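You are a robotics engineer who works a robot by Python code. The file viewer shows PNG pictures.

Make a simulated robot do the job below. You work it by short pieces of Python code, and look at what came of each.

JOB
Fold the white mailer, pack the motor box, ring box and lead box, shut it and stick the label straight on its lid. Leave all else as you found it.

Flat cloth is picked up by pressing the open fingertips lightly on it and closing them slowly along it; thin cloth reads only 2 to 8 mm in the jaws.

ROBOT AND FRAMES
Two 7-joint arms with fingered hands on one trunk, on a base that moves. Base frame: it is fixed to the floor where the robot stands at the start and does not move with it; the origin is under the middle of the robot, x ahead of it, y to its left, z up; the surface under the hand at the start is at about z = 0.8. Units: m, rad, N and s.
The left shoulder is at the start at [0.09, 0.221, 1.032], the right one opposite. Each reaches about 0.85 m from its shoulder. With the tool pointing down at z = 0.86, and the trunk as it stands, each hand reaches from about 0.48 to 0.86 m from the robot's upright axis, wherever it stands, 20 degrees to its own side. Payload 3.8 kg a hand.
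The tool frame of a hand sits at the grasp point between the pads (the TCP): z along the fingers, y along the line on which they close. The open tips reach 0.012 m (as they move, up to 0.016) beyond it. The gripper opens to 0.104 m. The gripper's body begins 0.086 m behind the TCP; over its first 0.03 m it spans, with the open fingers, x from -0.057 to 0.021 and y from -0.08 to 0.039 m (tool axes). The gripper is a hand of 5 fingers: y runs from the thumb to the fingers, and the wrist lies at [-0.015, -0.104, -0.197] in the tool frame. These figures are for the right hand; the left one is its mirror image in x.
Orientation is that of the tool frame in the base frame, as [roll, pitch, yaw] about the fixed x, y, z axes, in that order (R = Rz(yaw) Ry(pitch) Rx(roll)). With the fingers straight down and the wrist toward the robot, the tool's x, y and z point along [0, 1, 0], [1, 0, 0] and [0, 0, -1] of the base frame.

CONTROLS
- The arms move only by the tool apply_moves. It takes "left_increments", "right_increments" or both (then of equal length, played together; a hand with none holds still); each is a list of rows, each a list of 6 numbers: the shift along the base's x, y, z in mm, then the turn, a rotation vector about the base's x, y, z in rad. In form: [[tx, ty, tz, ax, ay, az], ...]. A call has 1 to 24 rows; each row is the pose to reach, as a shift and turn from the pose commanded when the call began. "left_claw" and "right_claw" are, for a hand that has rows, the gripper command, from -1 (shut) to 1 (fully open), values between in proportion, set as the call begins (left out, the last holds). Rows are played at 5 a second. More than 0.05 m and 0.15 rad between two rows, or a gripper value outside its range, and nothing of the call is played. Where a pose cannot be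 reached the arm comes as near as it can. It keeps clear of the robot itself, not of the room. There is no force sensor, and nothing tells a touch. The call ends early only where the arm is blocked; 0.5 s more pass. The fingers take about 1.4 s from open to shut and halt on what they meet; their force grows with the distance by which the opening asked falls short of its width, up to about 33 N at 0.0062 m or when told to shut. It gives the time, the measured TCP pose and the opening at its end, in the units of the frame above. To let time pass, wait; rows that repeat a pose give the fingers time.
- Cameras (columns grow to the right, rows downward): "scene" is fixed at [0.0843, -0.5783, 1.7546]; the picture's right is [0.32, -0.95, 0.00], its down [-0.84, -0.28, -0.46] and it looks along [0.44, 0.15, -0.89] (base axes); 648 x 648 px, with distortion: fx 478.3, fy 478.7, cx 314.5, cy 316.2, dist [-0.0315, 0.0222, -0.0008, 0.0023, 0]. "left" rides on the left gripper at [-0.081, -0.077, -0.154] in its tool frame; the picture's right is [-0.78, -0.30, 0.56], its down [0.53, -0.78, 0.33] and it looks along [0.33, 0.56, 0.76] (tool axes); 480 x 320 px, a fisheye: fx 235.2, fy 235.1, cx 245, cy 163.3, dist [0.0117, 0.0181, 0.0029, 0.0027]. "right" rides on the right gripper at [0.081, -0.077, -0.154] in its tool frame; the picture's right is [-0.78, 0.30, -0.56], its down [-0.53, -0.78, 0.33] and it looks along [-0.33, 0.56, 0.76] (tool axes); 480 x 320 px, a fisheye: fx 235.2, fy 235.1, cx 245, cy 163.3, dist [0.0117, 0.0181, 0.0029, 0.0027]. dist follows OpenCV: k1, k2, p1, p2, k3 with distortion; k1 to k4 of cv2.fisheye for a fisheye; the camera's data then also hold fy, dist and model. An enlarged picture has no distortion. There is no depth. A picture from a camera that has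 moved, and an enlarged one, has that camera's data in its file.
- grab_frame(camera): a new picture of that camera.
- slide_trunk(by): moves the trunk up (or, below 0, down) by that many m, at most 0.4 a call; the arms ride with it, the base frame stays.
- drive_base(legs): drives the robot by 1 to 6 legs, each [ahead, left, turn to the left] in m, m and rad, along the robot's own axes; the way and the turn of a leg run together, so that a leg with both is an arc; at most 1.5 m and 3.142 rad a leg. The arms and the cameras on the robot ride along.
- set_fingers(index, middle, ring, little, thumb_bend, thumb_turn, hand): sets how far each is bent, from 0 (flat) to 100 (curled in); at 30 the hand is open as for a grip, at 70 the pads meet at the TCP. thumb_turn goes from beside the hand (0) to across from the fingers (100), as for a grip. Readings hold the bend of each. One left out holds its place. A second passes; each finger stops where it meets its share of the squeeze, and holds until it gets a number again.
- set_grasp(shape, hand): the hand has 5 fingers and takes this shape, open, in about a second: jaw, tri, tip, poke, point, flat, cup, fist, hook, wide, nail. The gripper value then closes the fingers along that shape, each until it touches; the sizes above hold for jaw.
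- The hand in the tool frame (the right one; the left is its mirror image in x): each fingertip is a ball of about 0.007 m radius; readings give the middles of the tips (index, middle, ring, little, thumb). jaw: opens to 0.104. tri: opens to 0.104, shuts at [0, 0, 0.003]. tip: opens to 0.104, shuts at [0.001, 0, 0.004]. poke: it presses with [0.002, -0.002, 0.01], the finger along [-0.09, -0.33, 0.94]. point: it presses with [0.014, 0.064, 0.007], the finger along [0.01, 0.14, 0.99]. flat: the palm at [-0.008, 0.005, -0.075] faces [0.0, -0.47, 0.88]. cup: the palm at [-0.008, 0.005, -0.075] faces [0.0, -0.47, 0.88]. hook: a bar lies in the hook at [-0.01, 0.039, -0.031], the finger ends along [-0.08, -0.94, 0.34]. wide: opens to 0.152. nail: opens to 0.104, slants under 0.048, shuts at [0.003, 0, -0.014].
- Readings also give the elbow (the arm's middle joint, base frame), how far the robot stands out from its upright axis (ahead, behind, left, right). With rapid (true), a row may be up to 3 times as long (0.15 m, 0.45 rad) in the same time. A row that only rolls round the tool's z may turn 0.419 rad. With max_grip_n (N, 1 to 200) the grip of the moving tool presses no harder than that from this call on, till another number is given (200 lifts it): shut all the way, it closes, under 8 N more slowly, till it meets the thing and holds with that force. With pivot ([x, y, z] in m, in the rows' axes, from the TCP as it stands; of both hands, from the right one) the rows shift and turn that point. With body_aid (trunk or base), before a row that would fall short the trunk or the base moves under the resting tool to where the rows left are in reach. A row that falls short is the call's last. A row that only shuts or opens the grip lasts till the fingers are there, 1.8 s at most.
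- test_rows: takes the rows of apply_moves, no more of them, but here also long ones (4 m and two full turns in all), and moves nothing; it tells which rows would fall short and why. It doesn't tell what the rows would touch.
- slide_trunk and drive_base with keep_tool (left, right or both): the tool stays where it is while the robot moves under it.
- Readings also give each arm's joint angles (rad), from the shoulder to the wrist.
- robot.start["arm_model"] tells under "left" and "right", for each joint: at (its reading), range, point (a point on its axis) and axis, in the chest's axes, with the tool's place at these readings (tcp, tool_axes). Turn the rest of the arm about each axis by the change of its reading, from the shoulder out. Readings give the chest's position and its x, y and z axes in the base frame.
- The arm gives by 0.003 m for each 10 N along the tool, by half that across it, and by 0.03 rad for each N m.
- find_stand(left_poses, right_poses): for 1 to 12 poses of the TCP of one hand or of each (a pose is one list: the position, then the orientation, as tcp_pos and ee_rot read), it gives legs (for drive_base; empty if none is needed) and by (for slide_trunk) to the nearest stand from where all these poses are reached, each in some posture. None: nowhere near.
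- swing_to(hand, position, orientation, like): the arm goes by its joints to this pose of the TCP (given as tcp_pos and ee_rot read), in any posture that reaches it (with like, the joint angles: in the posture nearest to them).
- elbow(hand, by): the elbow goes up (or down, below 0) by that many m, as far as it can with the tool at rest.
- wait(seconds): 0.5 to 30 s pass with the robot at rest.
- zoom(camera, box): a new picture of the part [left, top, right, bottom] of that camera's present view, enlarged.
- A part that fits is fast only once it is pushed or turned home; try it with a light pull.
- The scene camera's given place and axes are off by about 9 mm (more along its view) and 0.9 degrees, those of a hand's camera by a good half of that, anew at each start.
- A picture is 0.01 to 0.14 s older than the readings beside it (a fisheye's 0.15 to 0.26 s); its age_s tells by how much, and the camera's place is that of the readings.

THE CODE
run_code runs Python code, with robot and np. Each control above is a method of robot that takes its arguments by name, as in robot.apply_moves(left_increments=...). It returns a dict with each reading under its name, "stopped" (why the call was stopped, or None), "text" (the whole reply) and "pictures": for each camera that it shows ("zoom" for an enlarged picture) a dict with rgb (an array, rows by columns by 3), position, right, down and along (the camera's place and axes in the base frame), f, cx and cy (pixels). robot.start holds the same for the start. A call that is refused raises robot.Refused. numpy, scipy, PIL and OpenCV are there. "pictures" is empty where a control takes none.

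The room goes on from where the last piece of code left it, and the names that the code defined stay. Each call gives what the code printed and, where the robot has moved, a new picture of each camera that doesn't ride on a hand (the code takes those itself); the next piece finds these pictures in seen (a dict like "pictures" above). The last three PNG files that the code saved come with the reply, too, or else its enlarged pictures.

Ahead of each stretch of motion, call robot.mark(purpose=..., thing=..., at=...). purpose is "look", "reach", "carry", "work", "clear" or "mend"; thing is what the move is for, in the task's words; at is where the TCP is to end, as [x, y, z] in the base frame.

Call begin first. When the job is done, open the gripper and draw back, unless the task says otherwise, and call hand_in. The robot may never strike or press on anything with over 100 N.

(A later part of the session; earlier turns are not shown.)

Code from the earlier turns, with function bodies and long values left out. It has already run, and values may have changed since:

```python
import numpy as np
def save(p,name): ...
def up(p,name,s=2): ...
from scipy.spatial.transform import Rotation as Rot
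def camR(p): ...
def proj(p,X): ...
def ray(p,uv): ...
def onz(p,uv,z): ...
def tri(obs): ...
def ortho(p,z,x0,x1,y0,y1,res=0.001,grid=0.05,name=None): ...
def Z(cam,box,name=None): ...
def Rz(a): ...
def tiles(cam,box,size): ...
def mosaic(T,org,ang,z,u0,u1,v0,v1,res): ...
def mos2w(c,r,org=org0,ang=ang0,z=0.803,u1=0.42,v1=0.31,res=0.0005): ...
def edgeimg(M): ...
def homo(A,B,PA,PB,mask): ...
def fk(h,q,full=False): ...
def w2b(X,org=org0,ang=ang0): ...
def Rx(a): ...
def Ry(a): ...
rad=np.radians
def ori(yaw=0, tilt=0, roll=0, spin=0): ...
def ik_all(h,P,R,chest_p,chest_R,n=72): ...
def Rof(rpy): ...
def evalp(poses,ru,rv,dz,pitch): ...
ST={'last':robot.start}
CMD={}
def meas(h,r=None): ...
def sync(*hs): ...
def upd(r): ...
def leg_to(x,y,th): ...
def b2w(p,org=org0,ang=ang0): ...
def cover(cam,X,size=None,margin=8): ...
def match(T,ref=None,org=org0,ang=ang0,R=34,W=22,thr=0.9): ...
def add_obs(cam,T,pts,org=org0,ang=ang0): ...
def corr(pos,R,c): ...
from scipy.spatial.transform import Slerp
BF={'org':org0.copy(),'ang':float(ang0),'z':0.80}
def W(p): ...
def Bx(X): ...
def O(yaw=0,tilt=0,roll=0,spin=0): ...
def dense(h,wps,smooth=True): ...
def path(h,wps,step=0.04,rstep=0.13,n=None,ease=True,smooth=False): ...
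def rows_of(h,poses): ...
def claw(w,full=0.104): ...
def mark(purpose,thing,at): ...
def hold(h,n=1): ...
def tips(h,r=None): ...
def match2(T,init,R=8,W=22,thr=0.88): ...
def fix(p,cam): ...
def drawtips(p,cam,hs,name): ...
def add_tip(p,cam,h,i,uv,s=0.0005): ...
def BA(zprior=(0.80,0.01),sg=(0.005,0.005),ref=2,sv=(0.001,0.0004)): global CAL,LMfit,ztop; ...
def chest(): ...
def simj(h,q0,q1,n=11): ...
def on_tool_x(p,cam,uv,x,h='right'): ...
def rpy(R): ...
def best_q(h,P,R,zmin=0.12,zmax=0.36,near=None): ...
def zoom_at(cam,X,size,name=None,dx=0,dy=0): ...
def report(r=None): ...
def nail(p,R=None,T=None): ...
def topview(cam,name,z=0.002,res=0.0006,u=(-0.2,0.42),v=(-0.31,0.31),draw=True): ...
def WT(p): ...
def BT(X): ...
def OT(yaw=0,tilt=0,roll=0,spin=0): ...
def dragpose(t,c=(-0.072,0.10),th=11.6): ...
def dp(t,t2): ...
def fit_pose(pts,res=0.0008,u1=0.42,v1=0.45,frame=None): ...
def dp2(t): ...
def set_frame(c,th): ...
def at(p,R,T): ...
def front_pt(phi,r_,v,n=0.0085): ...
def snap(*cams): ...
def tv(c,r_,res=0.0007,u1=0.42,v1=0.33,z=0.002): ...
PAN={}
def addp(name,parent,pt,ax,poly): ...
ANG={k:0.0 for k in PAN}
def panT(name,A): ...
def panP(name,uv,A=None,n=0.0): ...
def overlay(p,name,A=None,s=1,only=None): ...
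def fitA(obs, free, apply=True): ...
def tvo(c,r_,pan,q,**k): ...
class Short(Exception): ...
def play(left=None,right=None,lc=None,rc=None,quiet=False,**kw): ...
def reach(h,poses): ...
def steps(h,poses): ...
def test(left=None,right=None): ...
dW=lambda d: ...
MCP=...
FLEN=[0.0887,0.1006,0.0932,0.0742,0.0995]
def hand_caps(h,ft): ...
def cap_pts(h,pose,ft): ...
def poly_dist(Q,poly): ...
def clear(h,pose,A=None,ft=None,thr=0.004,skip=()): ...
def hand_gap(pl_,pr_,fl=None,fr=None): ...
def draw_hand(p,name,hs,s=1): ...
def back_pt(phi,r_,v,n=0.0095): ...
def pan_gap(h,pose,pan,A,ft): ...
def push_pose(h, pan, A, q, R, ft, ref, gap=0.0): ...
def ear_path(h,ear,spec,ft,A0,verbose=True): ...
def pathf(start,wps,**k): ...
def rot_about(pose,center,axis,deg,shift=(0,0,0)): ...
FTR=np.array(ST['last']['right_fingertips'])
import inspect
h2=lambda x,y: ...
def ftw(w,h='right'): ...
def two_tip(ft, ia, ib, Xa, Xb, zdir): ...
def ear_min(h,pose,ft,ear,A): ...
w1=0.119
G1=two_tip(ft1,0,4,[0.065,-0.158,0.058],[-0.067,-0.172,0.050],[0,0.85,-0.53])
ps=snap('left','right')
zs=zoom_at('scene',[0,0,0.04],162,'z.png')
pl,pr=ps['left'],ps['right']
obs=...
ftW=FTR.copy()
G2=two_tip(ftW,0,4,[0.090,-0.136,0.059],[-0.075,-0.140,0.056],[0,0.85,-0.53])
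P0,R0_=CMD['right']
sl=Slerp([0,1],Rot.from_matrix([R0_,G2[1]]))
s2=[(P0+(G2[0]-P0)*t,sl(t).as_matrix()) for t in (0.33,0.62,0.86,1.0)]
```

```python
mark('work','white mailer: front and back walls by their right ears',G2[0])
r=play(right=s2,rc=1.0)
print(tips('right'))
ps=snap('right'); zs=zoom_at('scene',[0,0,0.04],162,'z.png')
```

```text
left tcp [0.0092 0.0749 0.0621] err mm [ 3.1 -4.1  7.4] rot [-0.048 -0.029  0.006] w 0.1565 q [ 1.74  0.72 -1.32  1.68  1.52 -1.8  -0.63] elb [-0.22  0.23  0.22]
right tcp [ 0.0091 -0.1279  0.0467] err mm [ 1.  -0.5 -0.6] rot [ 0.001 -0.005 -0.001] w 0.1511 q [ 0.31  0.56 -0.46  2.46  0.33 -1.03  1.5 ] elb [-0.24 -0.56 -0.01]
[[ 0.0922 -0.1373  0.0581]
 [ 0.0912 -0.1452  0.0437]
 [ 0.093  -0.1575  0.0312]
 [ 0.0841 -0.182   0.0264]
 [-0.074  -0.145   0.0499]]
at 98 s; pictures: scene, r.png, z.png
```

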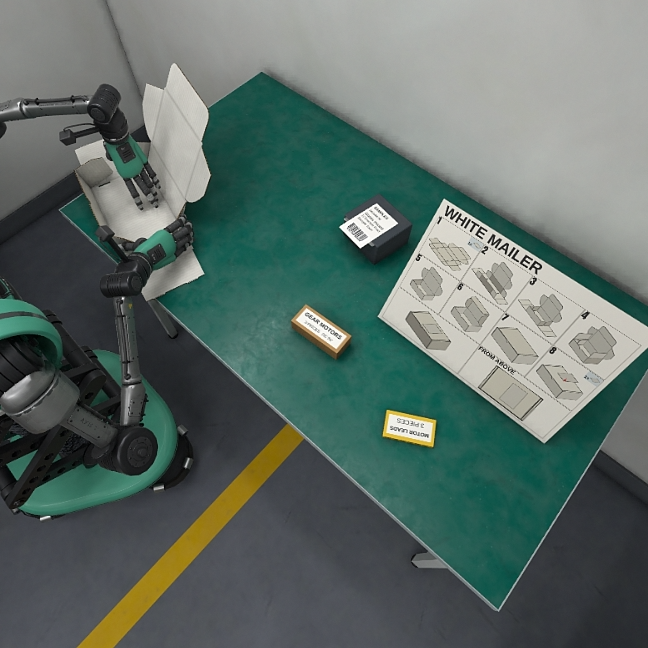

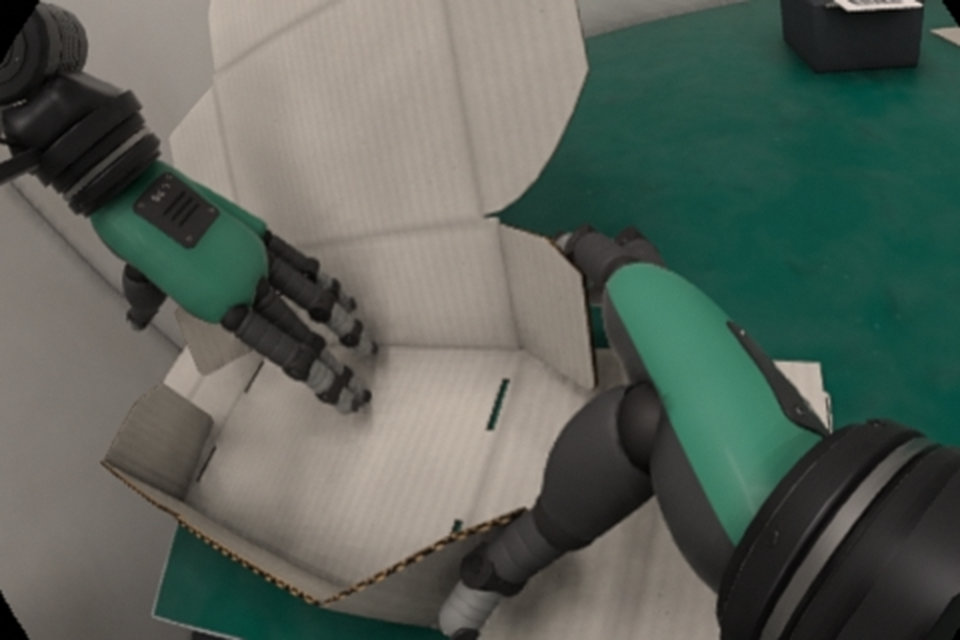

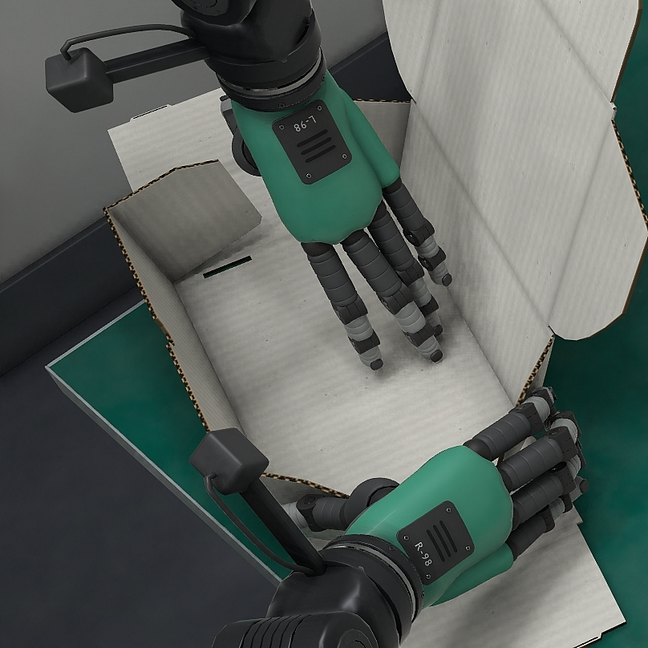

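```python
pr=ps['right']; pl=snap('left')['left']
obs=[(pr,h2(498,404),'base',(0.042,-0.115)),(zs,(227,266),'base',(-0.042,0.115)),(zs,(105,209),'F',(-0.1578,0.119)),(zs,(218,161),'FL',(-0.1397,0.194)),(zs,(553,336),'B',(0.1578,-0.119)),
(pr,h2(525,510),'FR',(-0.1397,-0.194)),(pr,h2(316,603),'F',(-0.1578,-0.119)),(pr,h2(594,388),'BR',(0.083,-0.192)),(pr,h2(498,219),'B',(0.1578,-0.119)),(zs,(625,622),'IR',(0.074,-0.284)),(zs,(108,129),'IL',(-0.074,0.284)),(zs,(621,315),'DR',(0.2265,-0.1797)),(pr,h2(171,135),'DL',(0.2265,0.1797)),(pr,h2(214,83),'lid',(0.314,0.111))]
fitA(obs,['du','dv','th','F','FL','B','BR','FR','lid','DR','DL'])
overlay(zs,'z.png'); overlay(pr,'r.png',s=2); overlay(pl,'l.png',s=2)
print(tips('right')); print(tips('left'))
ft=ST['last']['right_fingertips']; print(ear_min('right',meas('right'),ft,'FR',ANG),ear_min('right',meas('right'),ft,'BR',ANG))
```

```text
{'du': 3.1, 'dv': 12.9, 'th': -0.4, 'F': 81.9, 'FL': 83.6, 'B': 70.5, 'BR': 41.4, 'FR': 44.3, 'lid': -15.9, 'DR': -0.2, 'DL': 114.5} res mm [ 5.5  0.9  3.2  1.4  8.2  0.3  3.7  4.6  0.2  4.6  2.   3.5 27.  11.2]
frame in T [-0.0561  0.1504  0.0007] -14.183835903830973
[[ 0.0902 -0.1496  0.0581]
 [ 0.0891 -0.1575  0.0437]
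 [ 0.0911 -0.1698  0.0312]
 [ 0.0823 -0.1944  0.0264]
 [-0.076  -0.1584  0.0499]]
[[ 0.0146 -0.0291  0.0217]
 [ 0.0283 -0.0229  0.0092]
 [ 0.0581 -0.0174  0.0184]
 [ 0.0767 -0.0048  0.0411]
 [ 0.0074  0.117   0.1118]]
(np.float64(28.0), np.str_('t3'), np.float64(0.04), np.float64(0.048)) (np.float64(41.0), np.str_('i1'), np.float64(0.08), np.float64(0.067))
at 98 s; pictures: z.png, r.png, l.png
```

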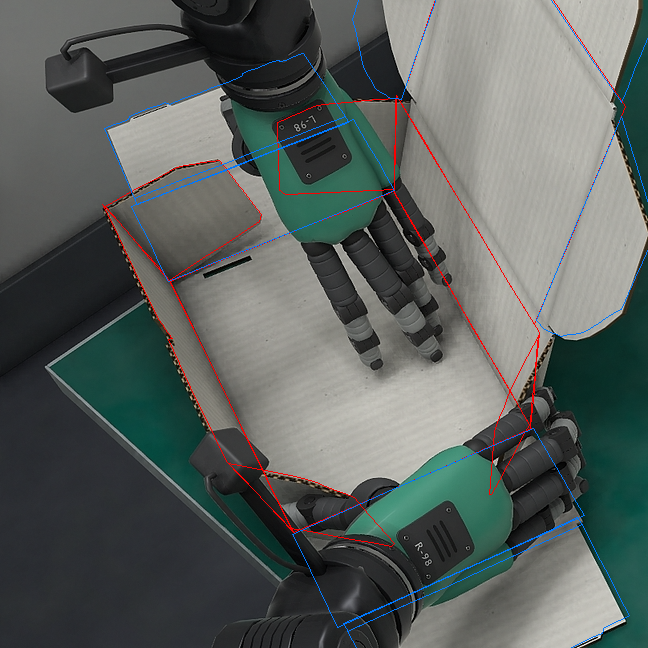

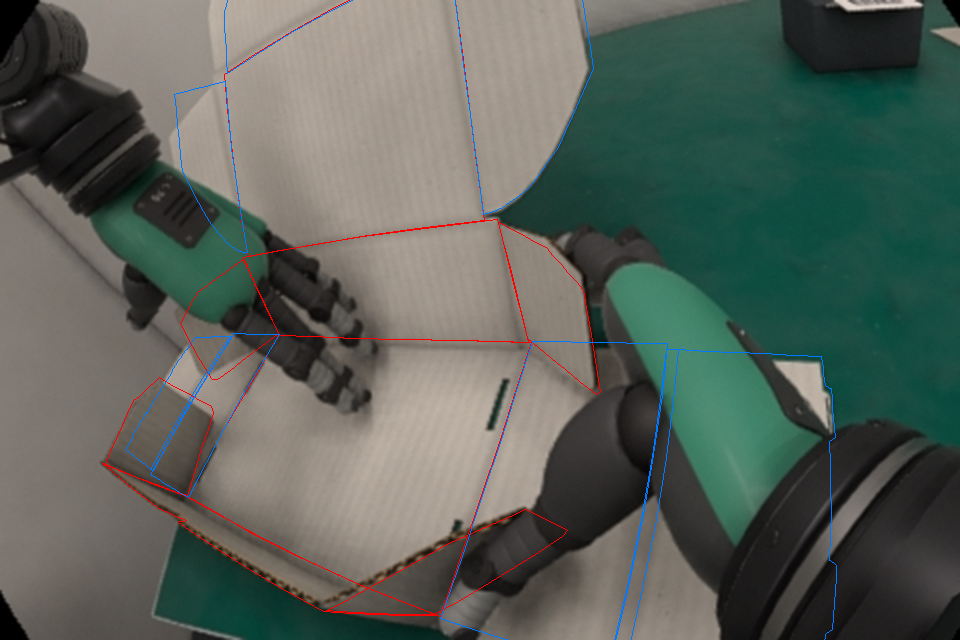

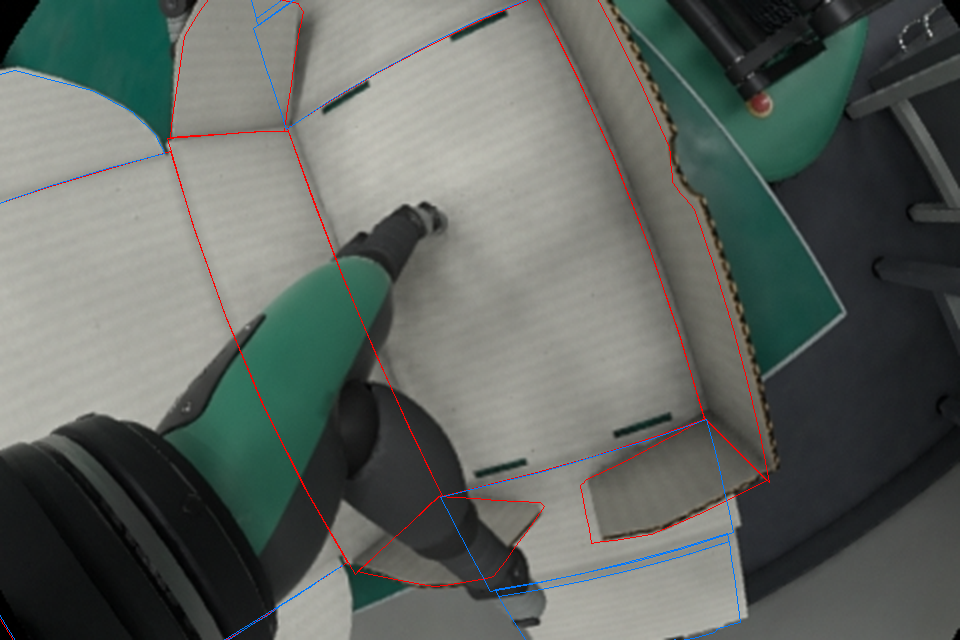

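```python
ANG['DL']=9; ANG['lid']=-4
obs=[(pr,h2(498,404),'base',(0.042,-0.115)),(zs,(227,266),'base',(-0.042,0.115)),(zs,(105,209),'F',(-0.1578,0.119)),(zs,(218,161),'FL',(-0.1397,0.194)),(zs,(553,336),'B',(0.1578,-0.119)),(zs,(412,101),'B',(0.1578,0.119)),
(pr,h2(525,510),'FR',(-0.1397,-0.194)),(pr,h2(316,603),'F',(-0.1578,-0.119)),(pr,h2(594,388),'BR',(0.083,-0.192)),(pr,h2(498,219),'B',(0.1578,-0.119)),(zs,(625,622),'IR',(0.074,-0.284)),(zs,(108,129),'IL',(-0.074,0.284)),(zs,(621,315),'DR',(0.2265,-0.1797)),(zs,(612,108),'lid',(0.314,-0.111)),
(pl,h2(345,96),'base',(0.042,-0.115)),(pl,h2(479,26),'base',(-0.042,-0.115)),(pl,h2(643,425),'base',(-0.042,0.115)),(pl,h2(500,468),'base',(0.042,0.115)),(pl,h2(777,466),'F',(-0.1578,0.119)),(pl,h2(543,506),'BL',(0.083,0.192))]
fitA(obs,['du','dv','th','F','FL','B','BR','FR','lid','DR','BL'])
overlay(zs,'z.png'); overlay(pr,'r.png',s=2)
print(tips('right')); print(tips('left'))
print(ear_min('right',meas('right'),ft,'FR',ANG),ear_min('right',meas('right'),ft,'BR',ANG))
z1=zoom_at('scene',[0.07,-0.15,0.05],108,'z1.png')
```

```text
{'du': -3.3, 'dv': -1.8, 'th': -0.2, 'F': 83.5, 'FL': 80.8, 'B': 62.8, 'BR': 42.9, 'FR': 46.6, 'lid': -1.9, 'DR': 0.5, 'BL': 85.6} res mm [4.5 2.6 2.4 0.2 0.9 2.4 0.2 5.4 2.7 5.  0.6 4.2 1.7 0.3 1.5 0.8 2.6 1.8 5.7 2.6]
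frame in T [-0.0597  0.1494  0.0007] -14.341815064938128
[[ 0.0939 -0.1475  0.0581]
 [ 0.0929 -0.1554  0.0437]
 [ 0.0949 -0.1677  0.0312]
 [ 0.0862 -0.1923  0.0264]
 [-0.0722 -0.1568  0.0499]]
[[ 0.018  -0.0273  0.0217]
 [ 0.0317 -0.021   0.0092]
 [ 0.0615 -0.0154  0.0184]
 [ 0.08   -0.0027  0.0411]
 [ 0.0104  0.1189  0.1118]]
(np.float64(32.0), np.str_('t3'), np.float64(0.039), np.float64(0.048)) (np.float64(46.0), np.str_('i1'), np.float64(0.081), np.float64(0.062))
at 98 s; pictures: z.png, r.png, z1.png
```

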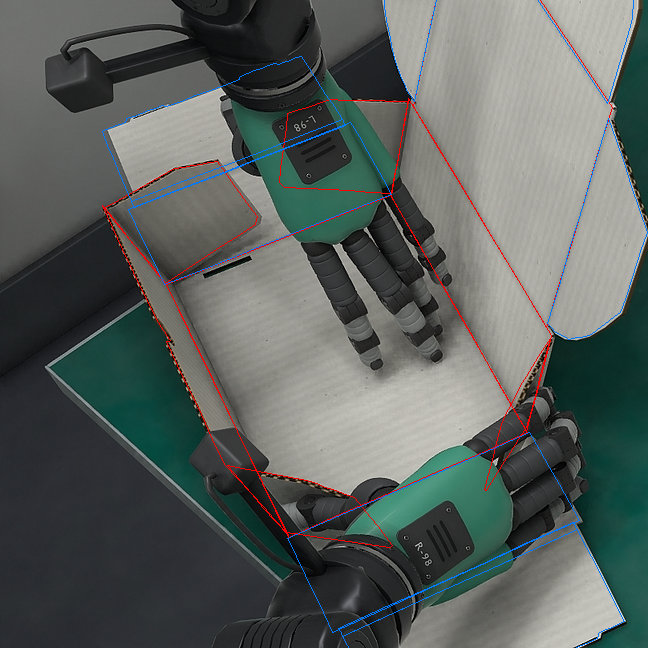

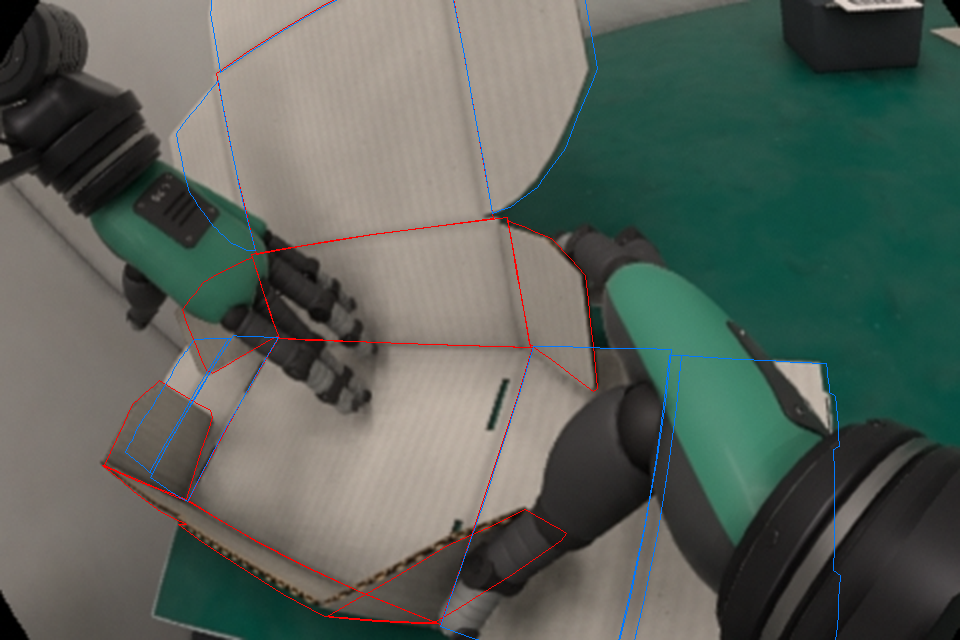

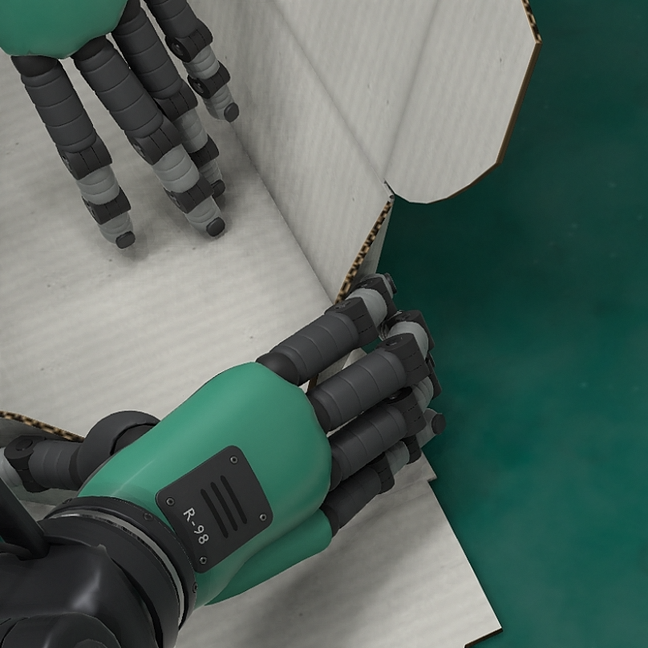

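```python
w3=0.122; ft3=ftw(w3); ft3[4]=[0,-0.0605,-0.001]
print(np.linalg.norm(ft3[0]-ft3[4]))
G3=two_tip(ft3,0,4,[0.064,-0.139,0.061],[-0.064,-0.150,0.056],[0,0.85,-0.53])
print(Bx(G3[0]),Bx(CMD['right'][0]),(Rz(-BF['ang'])@G3[1]).T)
for Fa,Ba in ((80,72),(85,80),(90,88)):
    A=dict(ANG,F=Fa,B=Ba); print(Fa,Ba,ear_min('right',G3,ft3,'FR',A),ear_min('right',G3,ft3,'BR',A), clear('right',G3,A,ft3,0.006,skip=('FR','BR')))
s3=path('right',[G3],n=3); test(right=s3)
fl=np.array(ST['last']['left_fingertips']); fl2=fl.copy(); fl2[3]=[0.043,0.05,-0.016]
for Ba in (75,80,85,88,92): print(Ba,clear('left',meas('left'),dict(ANG,B=Ba),fl,thr=0.012,skip=('base',)),'|',clear('left',meas('left'),dict(ANG,B=Ba),fl2,thr=0.012,skip=('base',)))
```

```text
0.12843657255918461
[-0.0036 -0.145   0.0551] [ 0.0097 -0.1384  0.0473] [[-0.0306  0.5313  0.8466]
 [ 0.9977  0.0681 -0.0067]
 [-0.0612  0.8444 -0.5322]]
80 72 (np.float64(52.0), np.str_('t3'), np.float64(0.039), np.float64(0.051)) (np.float64(71.0), np.str_('i3'), np.float64(0.039), np.float64(0.052)) 
85 80 (np.float64(47.0), np.str_('t3'), np.float64(0.037), np.float64(0.053)) (np.float64(67.0), np.str_('i3'), np.float64(0.032), np.float64(0.056)) 
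90 88 (np.float64(42.0), np.str_('t3'), np.float64(0.034), np.float64(0.055)) (np.float64(60.0), np.str_('i3'), np.float64(0.026), np.float64(0.059)) 
right d 0.254..0.261 step 0.006 0.024 every row is in reach
75 B:l3+2 table:m3+2 | table:m3+2
80 B:l3-2 lid:l1+10 table:m3+2 | table:m3+2
85 B:l3-5 lid:l1+3 table:m3+2 | B:l1+9 lid:palm+10 table:m3+2
88 B:l3-7 lid:l1-1 table:m3+2 | B:l1+5 lid:palm+3 table:m3+2
92 B:l2-10 lid:l1-6 tuck:wrist-6 table:m3+2 | B:l1-0 lid:palm-5 tuck:wrist-6 table:m3+2
at 98 s; pictures: scene
```

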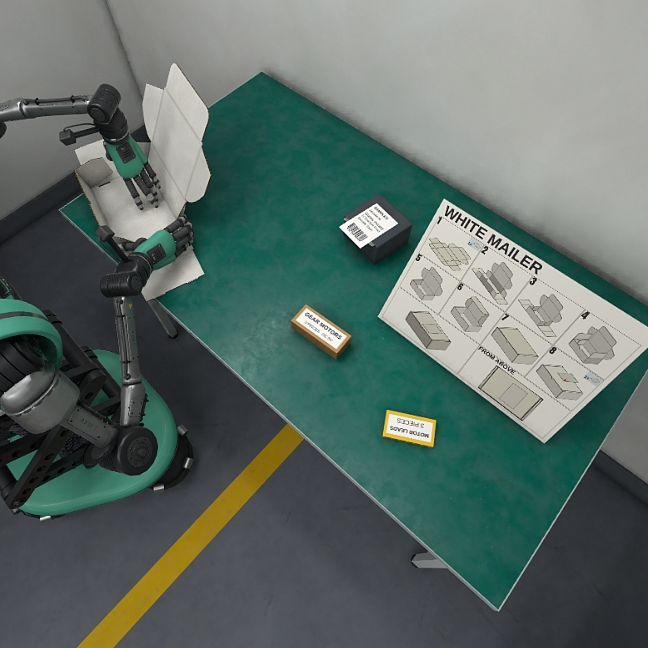

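```python
G3=two_tip(ft3,0,4,[0.061,-0.144,0.059],[-0.067,-0.152,0.054],[0,0.85,-0.53])
mark('work','white mailer: front and back walls upright',G3[0])
upd(robot.set_fingers(little=35,hand='left'))
r=play(right=path('right',[G3],n=3),rc=claw(w3,0.152))
print(tips('right'),tips('left'))
ps=snap('right','left'); zs=zoom_at('scene',[0,0,0.04],162,'z.png')
```

```text
MSG ['right hand out of reach, approached as far as the arm can: row 3 (row 3: joint 4 at its end (1 is at the shoulder); short by 0.004 m and 0.0 rad)']
left tcp [0.0068 0.0648 0.0617] err mm [ 1.  -3.2  7. ] rot [-0.043 -0.016 -0.009] w 0.1564 q [ 1.74  0.71 -1.33  1.68  1.52 -1.82 -0.64] elb [-0.23  0.21  0.22]
right tcp [-0.0039 -0.1464  0.051 ] err mm [ 2.7  2.1 -2.1] rot [ 0.003 -0.003 -0.003] w 0.1433 q [ 0.28  0.62 -0.43  2.51  0.39 -1.01  1.48] elb [-0.24 -0.58 -0.  ]
Traceback (most recent call last):
  File "code102", line 5, in <module>
    r=play(right=path('right',[G3],n=3),rc=claw(w3,0.152))
  File "code50", line 19, in play
    report(r); sync(*seq); raise Short(str(extra)+str(far))
                           ^^^^^^^^^^^^^^^^^^^^^^^^^^^^^^^^
Short: ['right hand out of reach, approached as far as the arm can: row 3 (row 3: joint 4 at its end (1 is at the shoulder); short by 0.004 m and 0.0 rad)'][]
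at 101 s; pictures: scene
```

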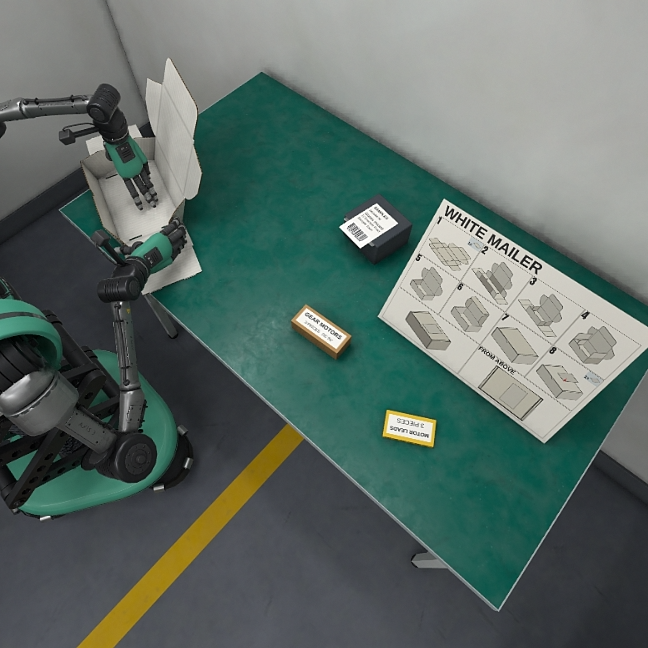

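```python
r=upd(robot.wait(seconds=0.5)) if False else ST['last']
print(tips('right'),tips('left')); print(r['right_bend'],r['right_fingertips'],r['left_bend'])
ps=snap('right','left'); zs=zoom_at('scene',[0,0,0.04],162,'z.png')
```

```text
[[ 0.0741 -0.1496  0.0616]
 [ 0.0716 -0.1548  0.0449]
 [ 0.0717 -0.1648  0.0314]
 [ 0.0661 -0.1891  0.0295]
 [-0.0809 -0.1574  0.0568]] [[ 0.014  -0.0263  0.0208]
 [ 0.0407 -0.0276  0.0099]
 [ 0.0575 -0.0151  0.0169]
 [ 0.0598  0.0236  0.0396]
 [ 0.0098  0.1195  0.1116]]
[18.0, 21.0, 20.0, 13.0, 0.0, 100.0] [[0.0058, 0.0778, -0.0113], [-0.0111, 0.0751, -0.0068], [-0.0278, 0.0748, -0.0081], [-0.0421, 0.0682, -0.0275], [0.0006, -0.0774, -0.0096]] [1.0, 0.0, 0.0, 36.0, 15.0, 100.0]
at 101 s; pictures: r.png, l.png, z.png
```

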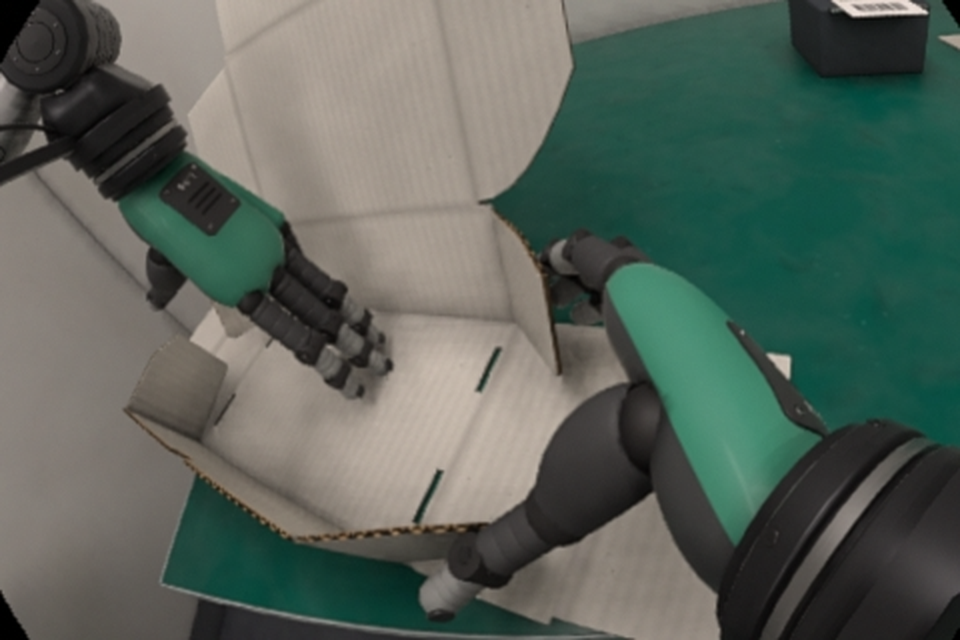

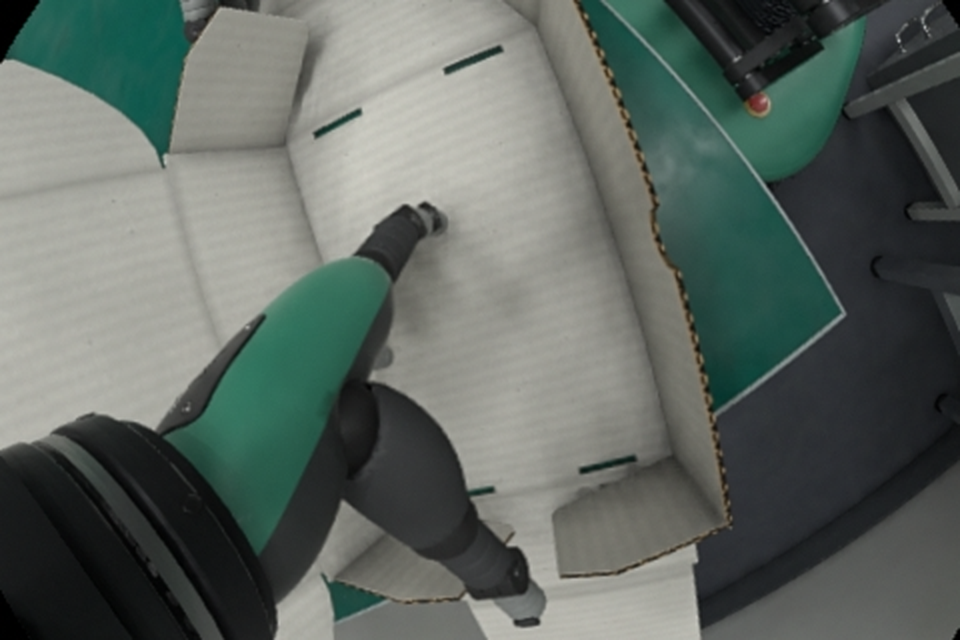

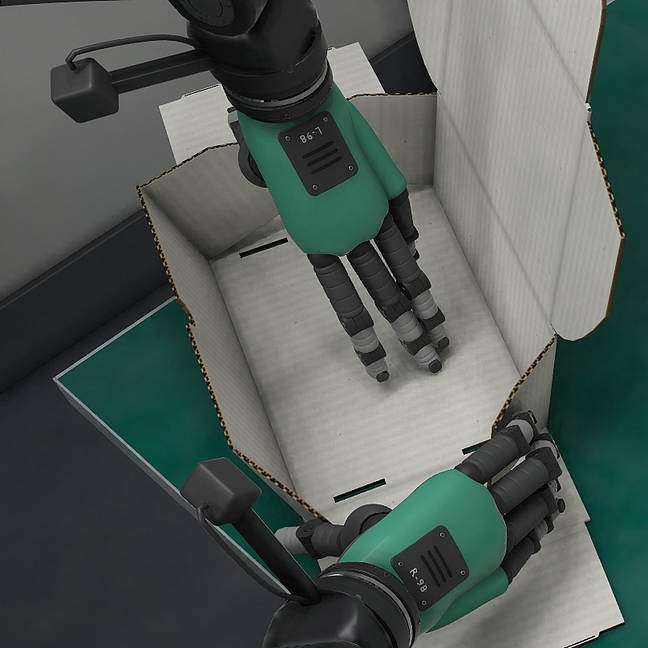

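```python
pl,pr=ps['left'],ps['right']
obs=[(pr,h2(489,369),'base',(0.042,-0.115)),(pr,h2(429,496),'base',(-0.042,-0.115)),(zs,(263,248),'base',(-0.042,0.115)),(zs,(359,490),'base',(-0.042,-0.115)),(zs,(139,188),'F',(-0.1578,0.119)),(zs,(230,446),'F',(-0.1578,-0.119)),(zs,(556,335),'B',(0.1578,-0.119)),(zs,(437,94),'B',(0.1578,0.119)),
(pr,h2(295,540),'F',(-0.1578,-0.119)),(pr,h2(560,374),'BR',(0.083,-0.192)),(pl,h2(220,8),'BR',(0.1397,-0.194)),(zs,(623,622),'IR',(0.074,-0.284)),(zs,(160,105),'IL',(-0.074,0.284)),(zs,(359,42),'IL',(0.074,0.284)),(zs,(606,318),'DR',(0.2265,-0.1797)),(zs,(588,108),'lid',(0.314,-0.111)),
(pl,h2(338,123),'base',(0.042,-0.115)),(pl,h2(473,59),'base',(-0.042,-0.115)),(pl,h2(608,465),'base',(-0.042,0.115)),(pl,h2(729,526),'F',(-0.1578,0.119)),(pl,h2(561,576),'FL',(-0.1397,0.194)),(zs,(325,522),'FR',(-0.1397,-0.194))]
fitA(obs,['du','dv','th','F','FL','B','BR','FR','lid','DR'])
overlay(zs,'z.png'); overlay(pr,'r.png',s=2); overlay(pl,'l.png',s=2)
print(tips('right')); print(tips('left')); ft=ST['last']['right_fingertips']
print(ear_min('right',meas('right'),ft,'FR',ANG),ear_min('right',meas('right'),ft,'BR',ANG)); print(clear('left',meas('left'),thr=0.012))
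```

```text
{'du': 18.5, 'dv': 13.5, 'th': -4.3, 'F': 79.3, 'FL': 83.7, 'B': 69.5, 'BR': 46.7, 'FR': 25.8, 'lid': -1.7, 'DR': 0.1} res mm [3.2 2.9 1.  1.7 2.9 2.3 0.9 2.2 0.7 1.2 0.1 1.6 2.8 1.6 0.1 1.5 1.4 2.5 3.2 3.4 2.7 0.9]
frame in T [-0.0385  0.1579  0.0007] -18.59673319555825
[[ 0.0676 -0.1586  0.0616]
 [ 0.0655 -0.164   0.0449]
 [ 0.0663 -0.1739  0.0314]
 [ 0.0625 -0.1985  0.0295]
 [-0.0864 -0.1779  0.0568]]
[[-0.0016 -0.04    0.0208]
 [ 0.0252 -0.0393  0.0099]
 [ 0.0411 -0.0256  0.0169]
 [ 0.0404  0.0132  0.0396]
 [-0.0165  0.1051  0.1116]]
(np.float64(14.0), np.str_('t3'), np.float64(0.071), np.float64(0.063)) (np.float64(49.0), np.str_('i3'), np.float64(0.051), np.float64(0.052))
base:m3+0 table:m3+3
at 101 s; pictures: z.png, r.png, l.png
```

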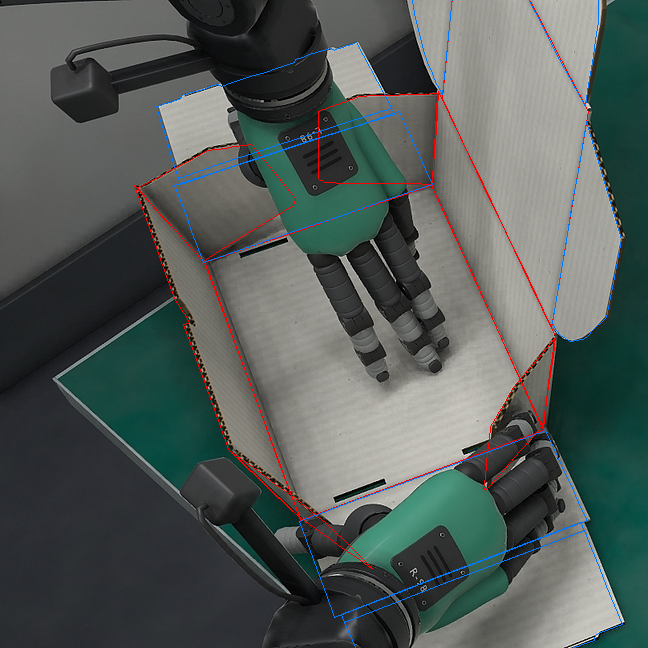

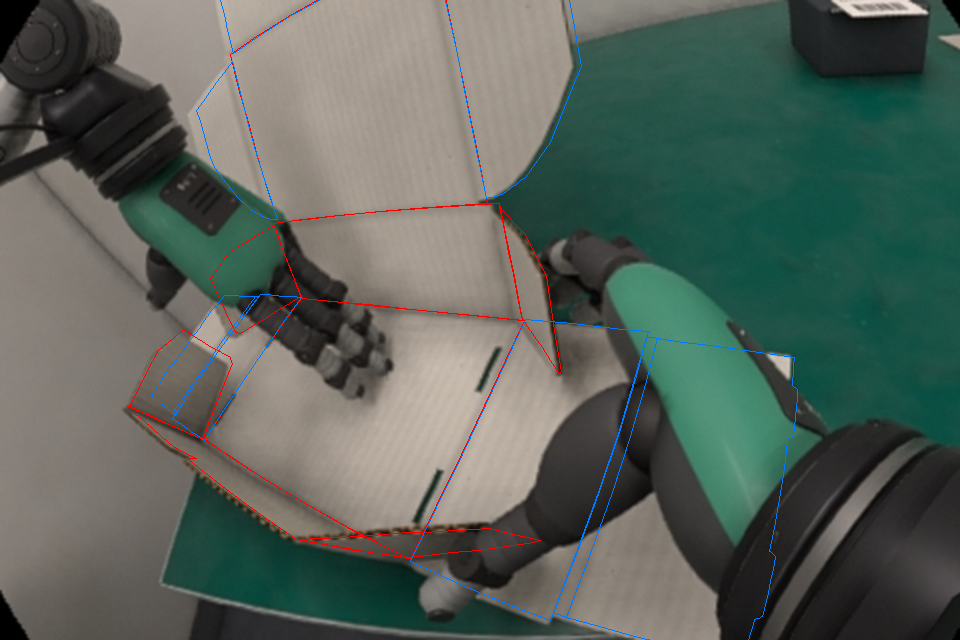

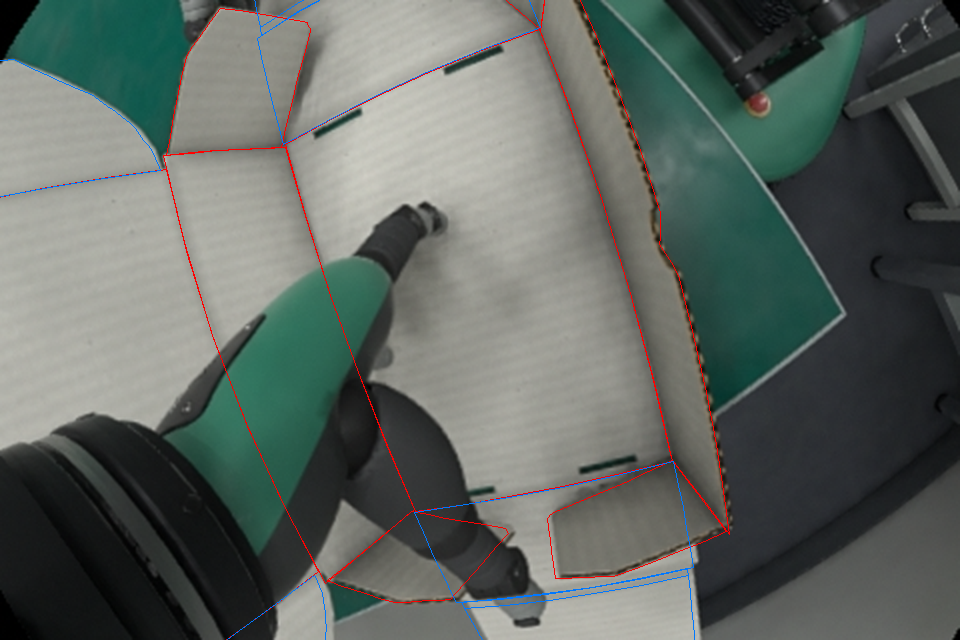

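```python
print(MCP,FLEN)
for n,a,b,r_ in hand_caps('right',FTR): print(n,a,b,r_)
print('L cmd',Bx(CMD['left'][0]),(Rz(-BF['ang'])@CMD['left'][1]).T)
```

```text
[[ 0.006  0.018 -0.068]
 [-0.011  0.018 -0.066]
 [-0.027  0.016 -0.068]
 [-0.042  0.012 -0.072]
 [ 0.    -0.032 -0.095]] [0.0887, 0.1006, 0.0932, 0.0742, 0.0995]
i1 [ 0.006  0.018 -0.068] [ 0.0063  0.059  -0.051 ] 0.0095
i2 [ 0.0063  0.059  -0.051 ] [ 0.0064  0.0755 -0.0313] 0.009
i3 [ 0.0064  0.0755 -0.0313] [ 0.0065  0.0818 -0.0137] 0.0075
m1 [-0.011  0.018 -0.066] [-0.0108  0.0678 -0.0587] 0.0095
m2 [-0.0108  0.0678 -0.0587] [-0.0107  0.0839 -0.0343] 0.009
m3 [-0.0107  0.0839 -0.0343] [-0.0107  0.0828 -0.0133] 0.0075
r1 [-0.027  0.016 -0.068] [-0.0271  0.0611 -0.0562] 0.0095
r2 [-0.0271  0.0611 -0.0562] [-0.0272  0.0789 -0.0359] 0.009
r3 [-0.0272  0.0789 -0.0359] [-0.0272  0.0844 -0.017 ] 0.0075
l1 [-0.042  0.012 -0.072] [-0.0435  0.0461 -0.0574] 0.0095
l2 [-0.0435  0.0461 -0.0574] [-0.0444  0.0645 -0.0463] 0.009
l3 [-0.0444  0.0645 -0.0463] [-0.045  0.077 -0.037] 0.0075
t1 [ 0.    -0.032 -0.095] [-0.0002 -0.0659 -0.0657] 0.016
t2 [-0.0002 -0.0659 -0.0657] [-0.0003 -0.0815 -0.038 ] 0.01
t3 [-0.0003 -0.0815 -0.038 ] [-0.0004 -0.0831 -0.0151] 0.008
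palm [ 0.006  0.01  -0.076] [ 0.0018 -0.04   -0.115 ] 0.016
palm [-0.011  0.01  -0.074] [-0.0118 -0.04   -0.115 ] 0.016
palm [-0.027  0.008 -0.076] [-0.0246 -0.04   -0.115 ] 0.016
palm [-0.042  0.004 -0.08 ] [-0.0358 -0.04   -0.115 ] 0.016
wrist [-0.015 -0.066 -0.146] [-0.015 -0.104 -0.197] 0.04
cam [ 0.081 -0.077 -0.156] [ 0.088 -0.088 -0.17 ] 0.024
L cmd [-0.0167  0.0534  0.0547] [[ 0.9479  0.3143 -0.0523]
 [ 0.2007 -0.7164 -0.6682]
 [-0.2475  0.6229 -0.7421]]
at 101 s; pictures: none, as the robot has not moved
```

```python
FLEN[4]=0.0955
def cap_pts(h,pose,ft):
    P,R=pose; pts=[];rr=[];nm=[]
    for n,a,b,r_ in hand_caps(h,ft):
        for t in np.linspace(0,1,10): pts.append(a+(b-a)*t); rr.append(r_); nm.append(n)
    return Bx(np.array(pts)@R.T+P),np.array(rr),nm
def ear_min(h,pose,ft,ear,A,emax=100):
    X,rr,nm=cap_pts(h,pose,ft)
    sel=np.array([(n[0]=='t')==(ear[0]=='F') and n[0] in 'imrlt' for n in nm]); last=None
    for e in np.arange(emax,-20,-1.):
        A2=dict(A); A2[ear]=e; R,t=panT(ear,A2); d=poly_dist((X[sel]-t)@R,PAN[ear][3])-rr[sel]-0.0013
        if d.min()<0:
            i=np.argmin(d); q=((X[sel][i]-t)@R); return f"{ear} e={e:.0f} {np.array(nm)[sel][i]} rho {abs(q[1])-0.1185:.3f} h {abs(q[0])-0.08:.3f} off {q[2]:.3f}"
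    return ear+' none'
ft=ST['last']['right_fingertips']; print('now',ear_min('right',meas('right'),ft,'FR',ANG),'|',ear_min('right',meas('right'),ft,'BR',ANG))
for roll in (15,25,35,45):
  for (vi,vt,zi,zt) in ((-0.143,-0.132,0.066,0.066),(-0.138,-0.128,0.064,0.068)):
    G=two_tip(FTR,0,4,[0.079,vi,zi],[-0.086,vt,zt],[0,np.sin(rad(roll)),-np.cos(rad(roll))])
    A=dict(ANG,F=90,B=90,lid=-2,DR=0)
    print(roll,vi,vt,ear_min('right',G,FTR,'FR',A),'|',ear_min('right',G,FTR,'BR',A),'|',clear('right',G,A,FTR,0.008,skip=('FR','BR')))
```

```text
now FR e=21 t2 rho 0.077 h 0.064 off -0.009 | BR e=49 i3 rho 0.051 h 0.052 off -0.008
15 -0.143 -0.132 FR e=27 t3 rho 0.014 h 0.076 off -0.008 | BR e=29 i3 rho 0.026 h 0.076 off -0.007 | F:t3+5 DR:i2+5
15 -0.138 -0.128 FR e=37 t3 rho 0.008 h 0.076 off -0.008 | BR e=37 i2 rho 0.023 h 0.080 off -0.007 | F:t3+1 DR:i2+4
25 -0.143 -0.132 FR e=24 t3 rho 0.016 h 0.075 off -0.008 | BR e=28 i3 rho 0.028 h 0.076 off -0.008 | F:t3+5 DR:i2+7
25 -0.138 -0.128 FR e=32 t3 rho 0.010 h 0.075 off -0.008 | BR e=35 i2 rho 0.026 h 0.079 off -0.008 | F:t3+1 DR:i2+6
35 -0.143 -0.132 FR e=21 t3 rho 0.020 h 0.076 off -0.008 | BR e=27 i2 rho 0.034 h 0.079 off -0.007 | F:t3+5
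35 -0.138 -0.128 FR e=28 t3 rho 0.014 h 0.076 off -0.008 | BR e=33 i2 rho 0.029 h 0.078 off -0.008 | F:t3+1
45 -0.143 -0.132 FR e=22 t2 rho 0.027 h 0.079 off -0.009 | BR e=27 i2 rho 0.038 h 0.079 off -0.007 | F:t3+5
45 -0.138 -0.128 FR e=25 t3 rho 0.015 h 0.075 off -0.008 | BR e=33 i2 rho 0.033 h 0.077 off -0.009 | F:t3+1
at 101 s; pictures: none, as the robot has not moved
```

```python
P0,R0_=CMD['left']
wl=[(P0+[0,0,0.03],R0_),(W([-0.045,0.04,0.10]),O(-40,-35)),(W([-0.085,0.035,0.088]),O(-5,-18)),(W([-0.090,0.035,0.052]),O(0,-12))]
sL=path('left',wl,step=0.03,rstep=0.14,smooth=True); print(len(sL)); test(left=sL)
f0=np.array(ST['last']['left_fingertips'])
for i,q in enumerate(sL):
    for lab,f in (('old',f0),('w',ftw(max(0.06,0.15-0.012*i),'left'))):
        if lab=='old' and i>3: continue
        print(i,lab,Bx(q[0]),clear('left',q,ft=f,thr=0.01),'|',hand_gap(q,meas('right'),fl=f))
```

```text
13
left d 0.301..0.465 step 0.027 0.135 every row is in reach
0 old [-0.0167  0.0534  0.0805]  | m2-i3 122
0 w [-0.0167  0.0534  0.0805]  | m1-i3 122
1 old [-0.0176  0.0529  0.0885]  | m3-i3 120
1 w [-0.0176  0.0529  0.0885]  | m1-i3 127
2 old [-0.0217  0.0507  0.0933]  | m3-i3 120
2 w [-0.0217  0.0507  0.0933]  | m1-i3 133
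3 old [-0.0286  0.0472  0.097 ]  | i3-i3 120
3 w [-0.0286  0.0472  0.097 ]  | m1-i3 139
4 w [-0.037   0.0432  0.0992]  | m1-i3 147
5 w [-0.045  0.04   0.1  ]  | m1-i3 155
6 w [-0.0529  0.038   0.0996]  | i1-i3 164
7 w [-0.0616  0.0366  0.0984]  | i1-i3 172
8 w [-0.0702  0.0358  0.0962]  | cam-cam 179
9 w [-0.0775  0.0353  0.0933]  | cam-cam 179
10 w [-0.0833  0.0351  0.0896]  | cam-cam 179
11 w [-0.0872  0.0349  0.0791]  | cam-cam 176
12 w [-0.09   0.035  0.052]  | cam-cam 171
at 101 s; pictures: scene
```

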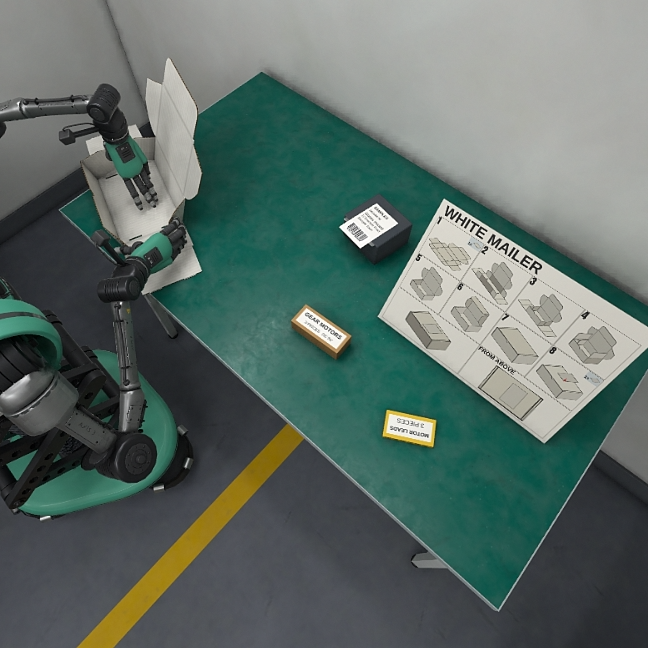

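```python
wl[-1]=(W([-0.089,0.035,0.052]),O(0,-8))
sL=path('left',wl,step=0.03,rstep=0.145,smooth=True); test(left=sL)
mark('reach','white mailer: front wall',wl[-1][0])
r=play(left=sL,lc=claw(0.05))
print(r['left_shape'],tips('left'),tips('right'))
ps=snap('right','left'); zs=zoom_at('scene',[0,0,0.04],162,'z.png')
```

```text
left d 0.288..0.465 step 0.026 0.138 every row is in reach
left tcp [-0.0882  0.0325  0.0566] err mm [ 0.8 -2.5  4.6] rot [ 0.007 -0.027 -0.   ] w 0.0502 q [ 1.62  1.36 -1.25  2.41  1.26 -1.28  0.75] elb [-0.44  0.24  0.23]
right tcp [-0.0105 -0.1616  0.0515] err mm [-0.1 -0.5  0.5] rot [-0.     0.002 -0.   ] w 0.1141 q [ 0.28  0.62 -0.43  2.51  0.39 -1.01  1.48] elb [-0.21 -0.62 -0.  ]
jaw [[-0.058   0.027   0.0485]
 [-0.0563  0.0436  0.0496]
 [-0.0556  0.0588  0.0534]
 [-0.0525  0.0746  0.0646]
 [-0.1207  0.0326  0.0568]] [[ 0.0528 -0.1519  0.0566]
 [ 0.051  -0.1583  0.0405]
 [ 0.0488 -0.169   0.0282]
 [ 0.0496 -0.1927  0.0246]
 [-0.0735 -0.1695  0.052 ]]
at 105 s; pictures: scene, r.png, l.png, z.png
```

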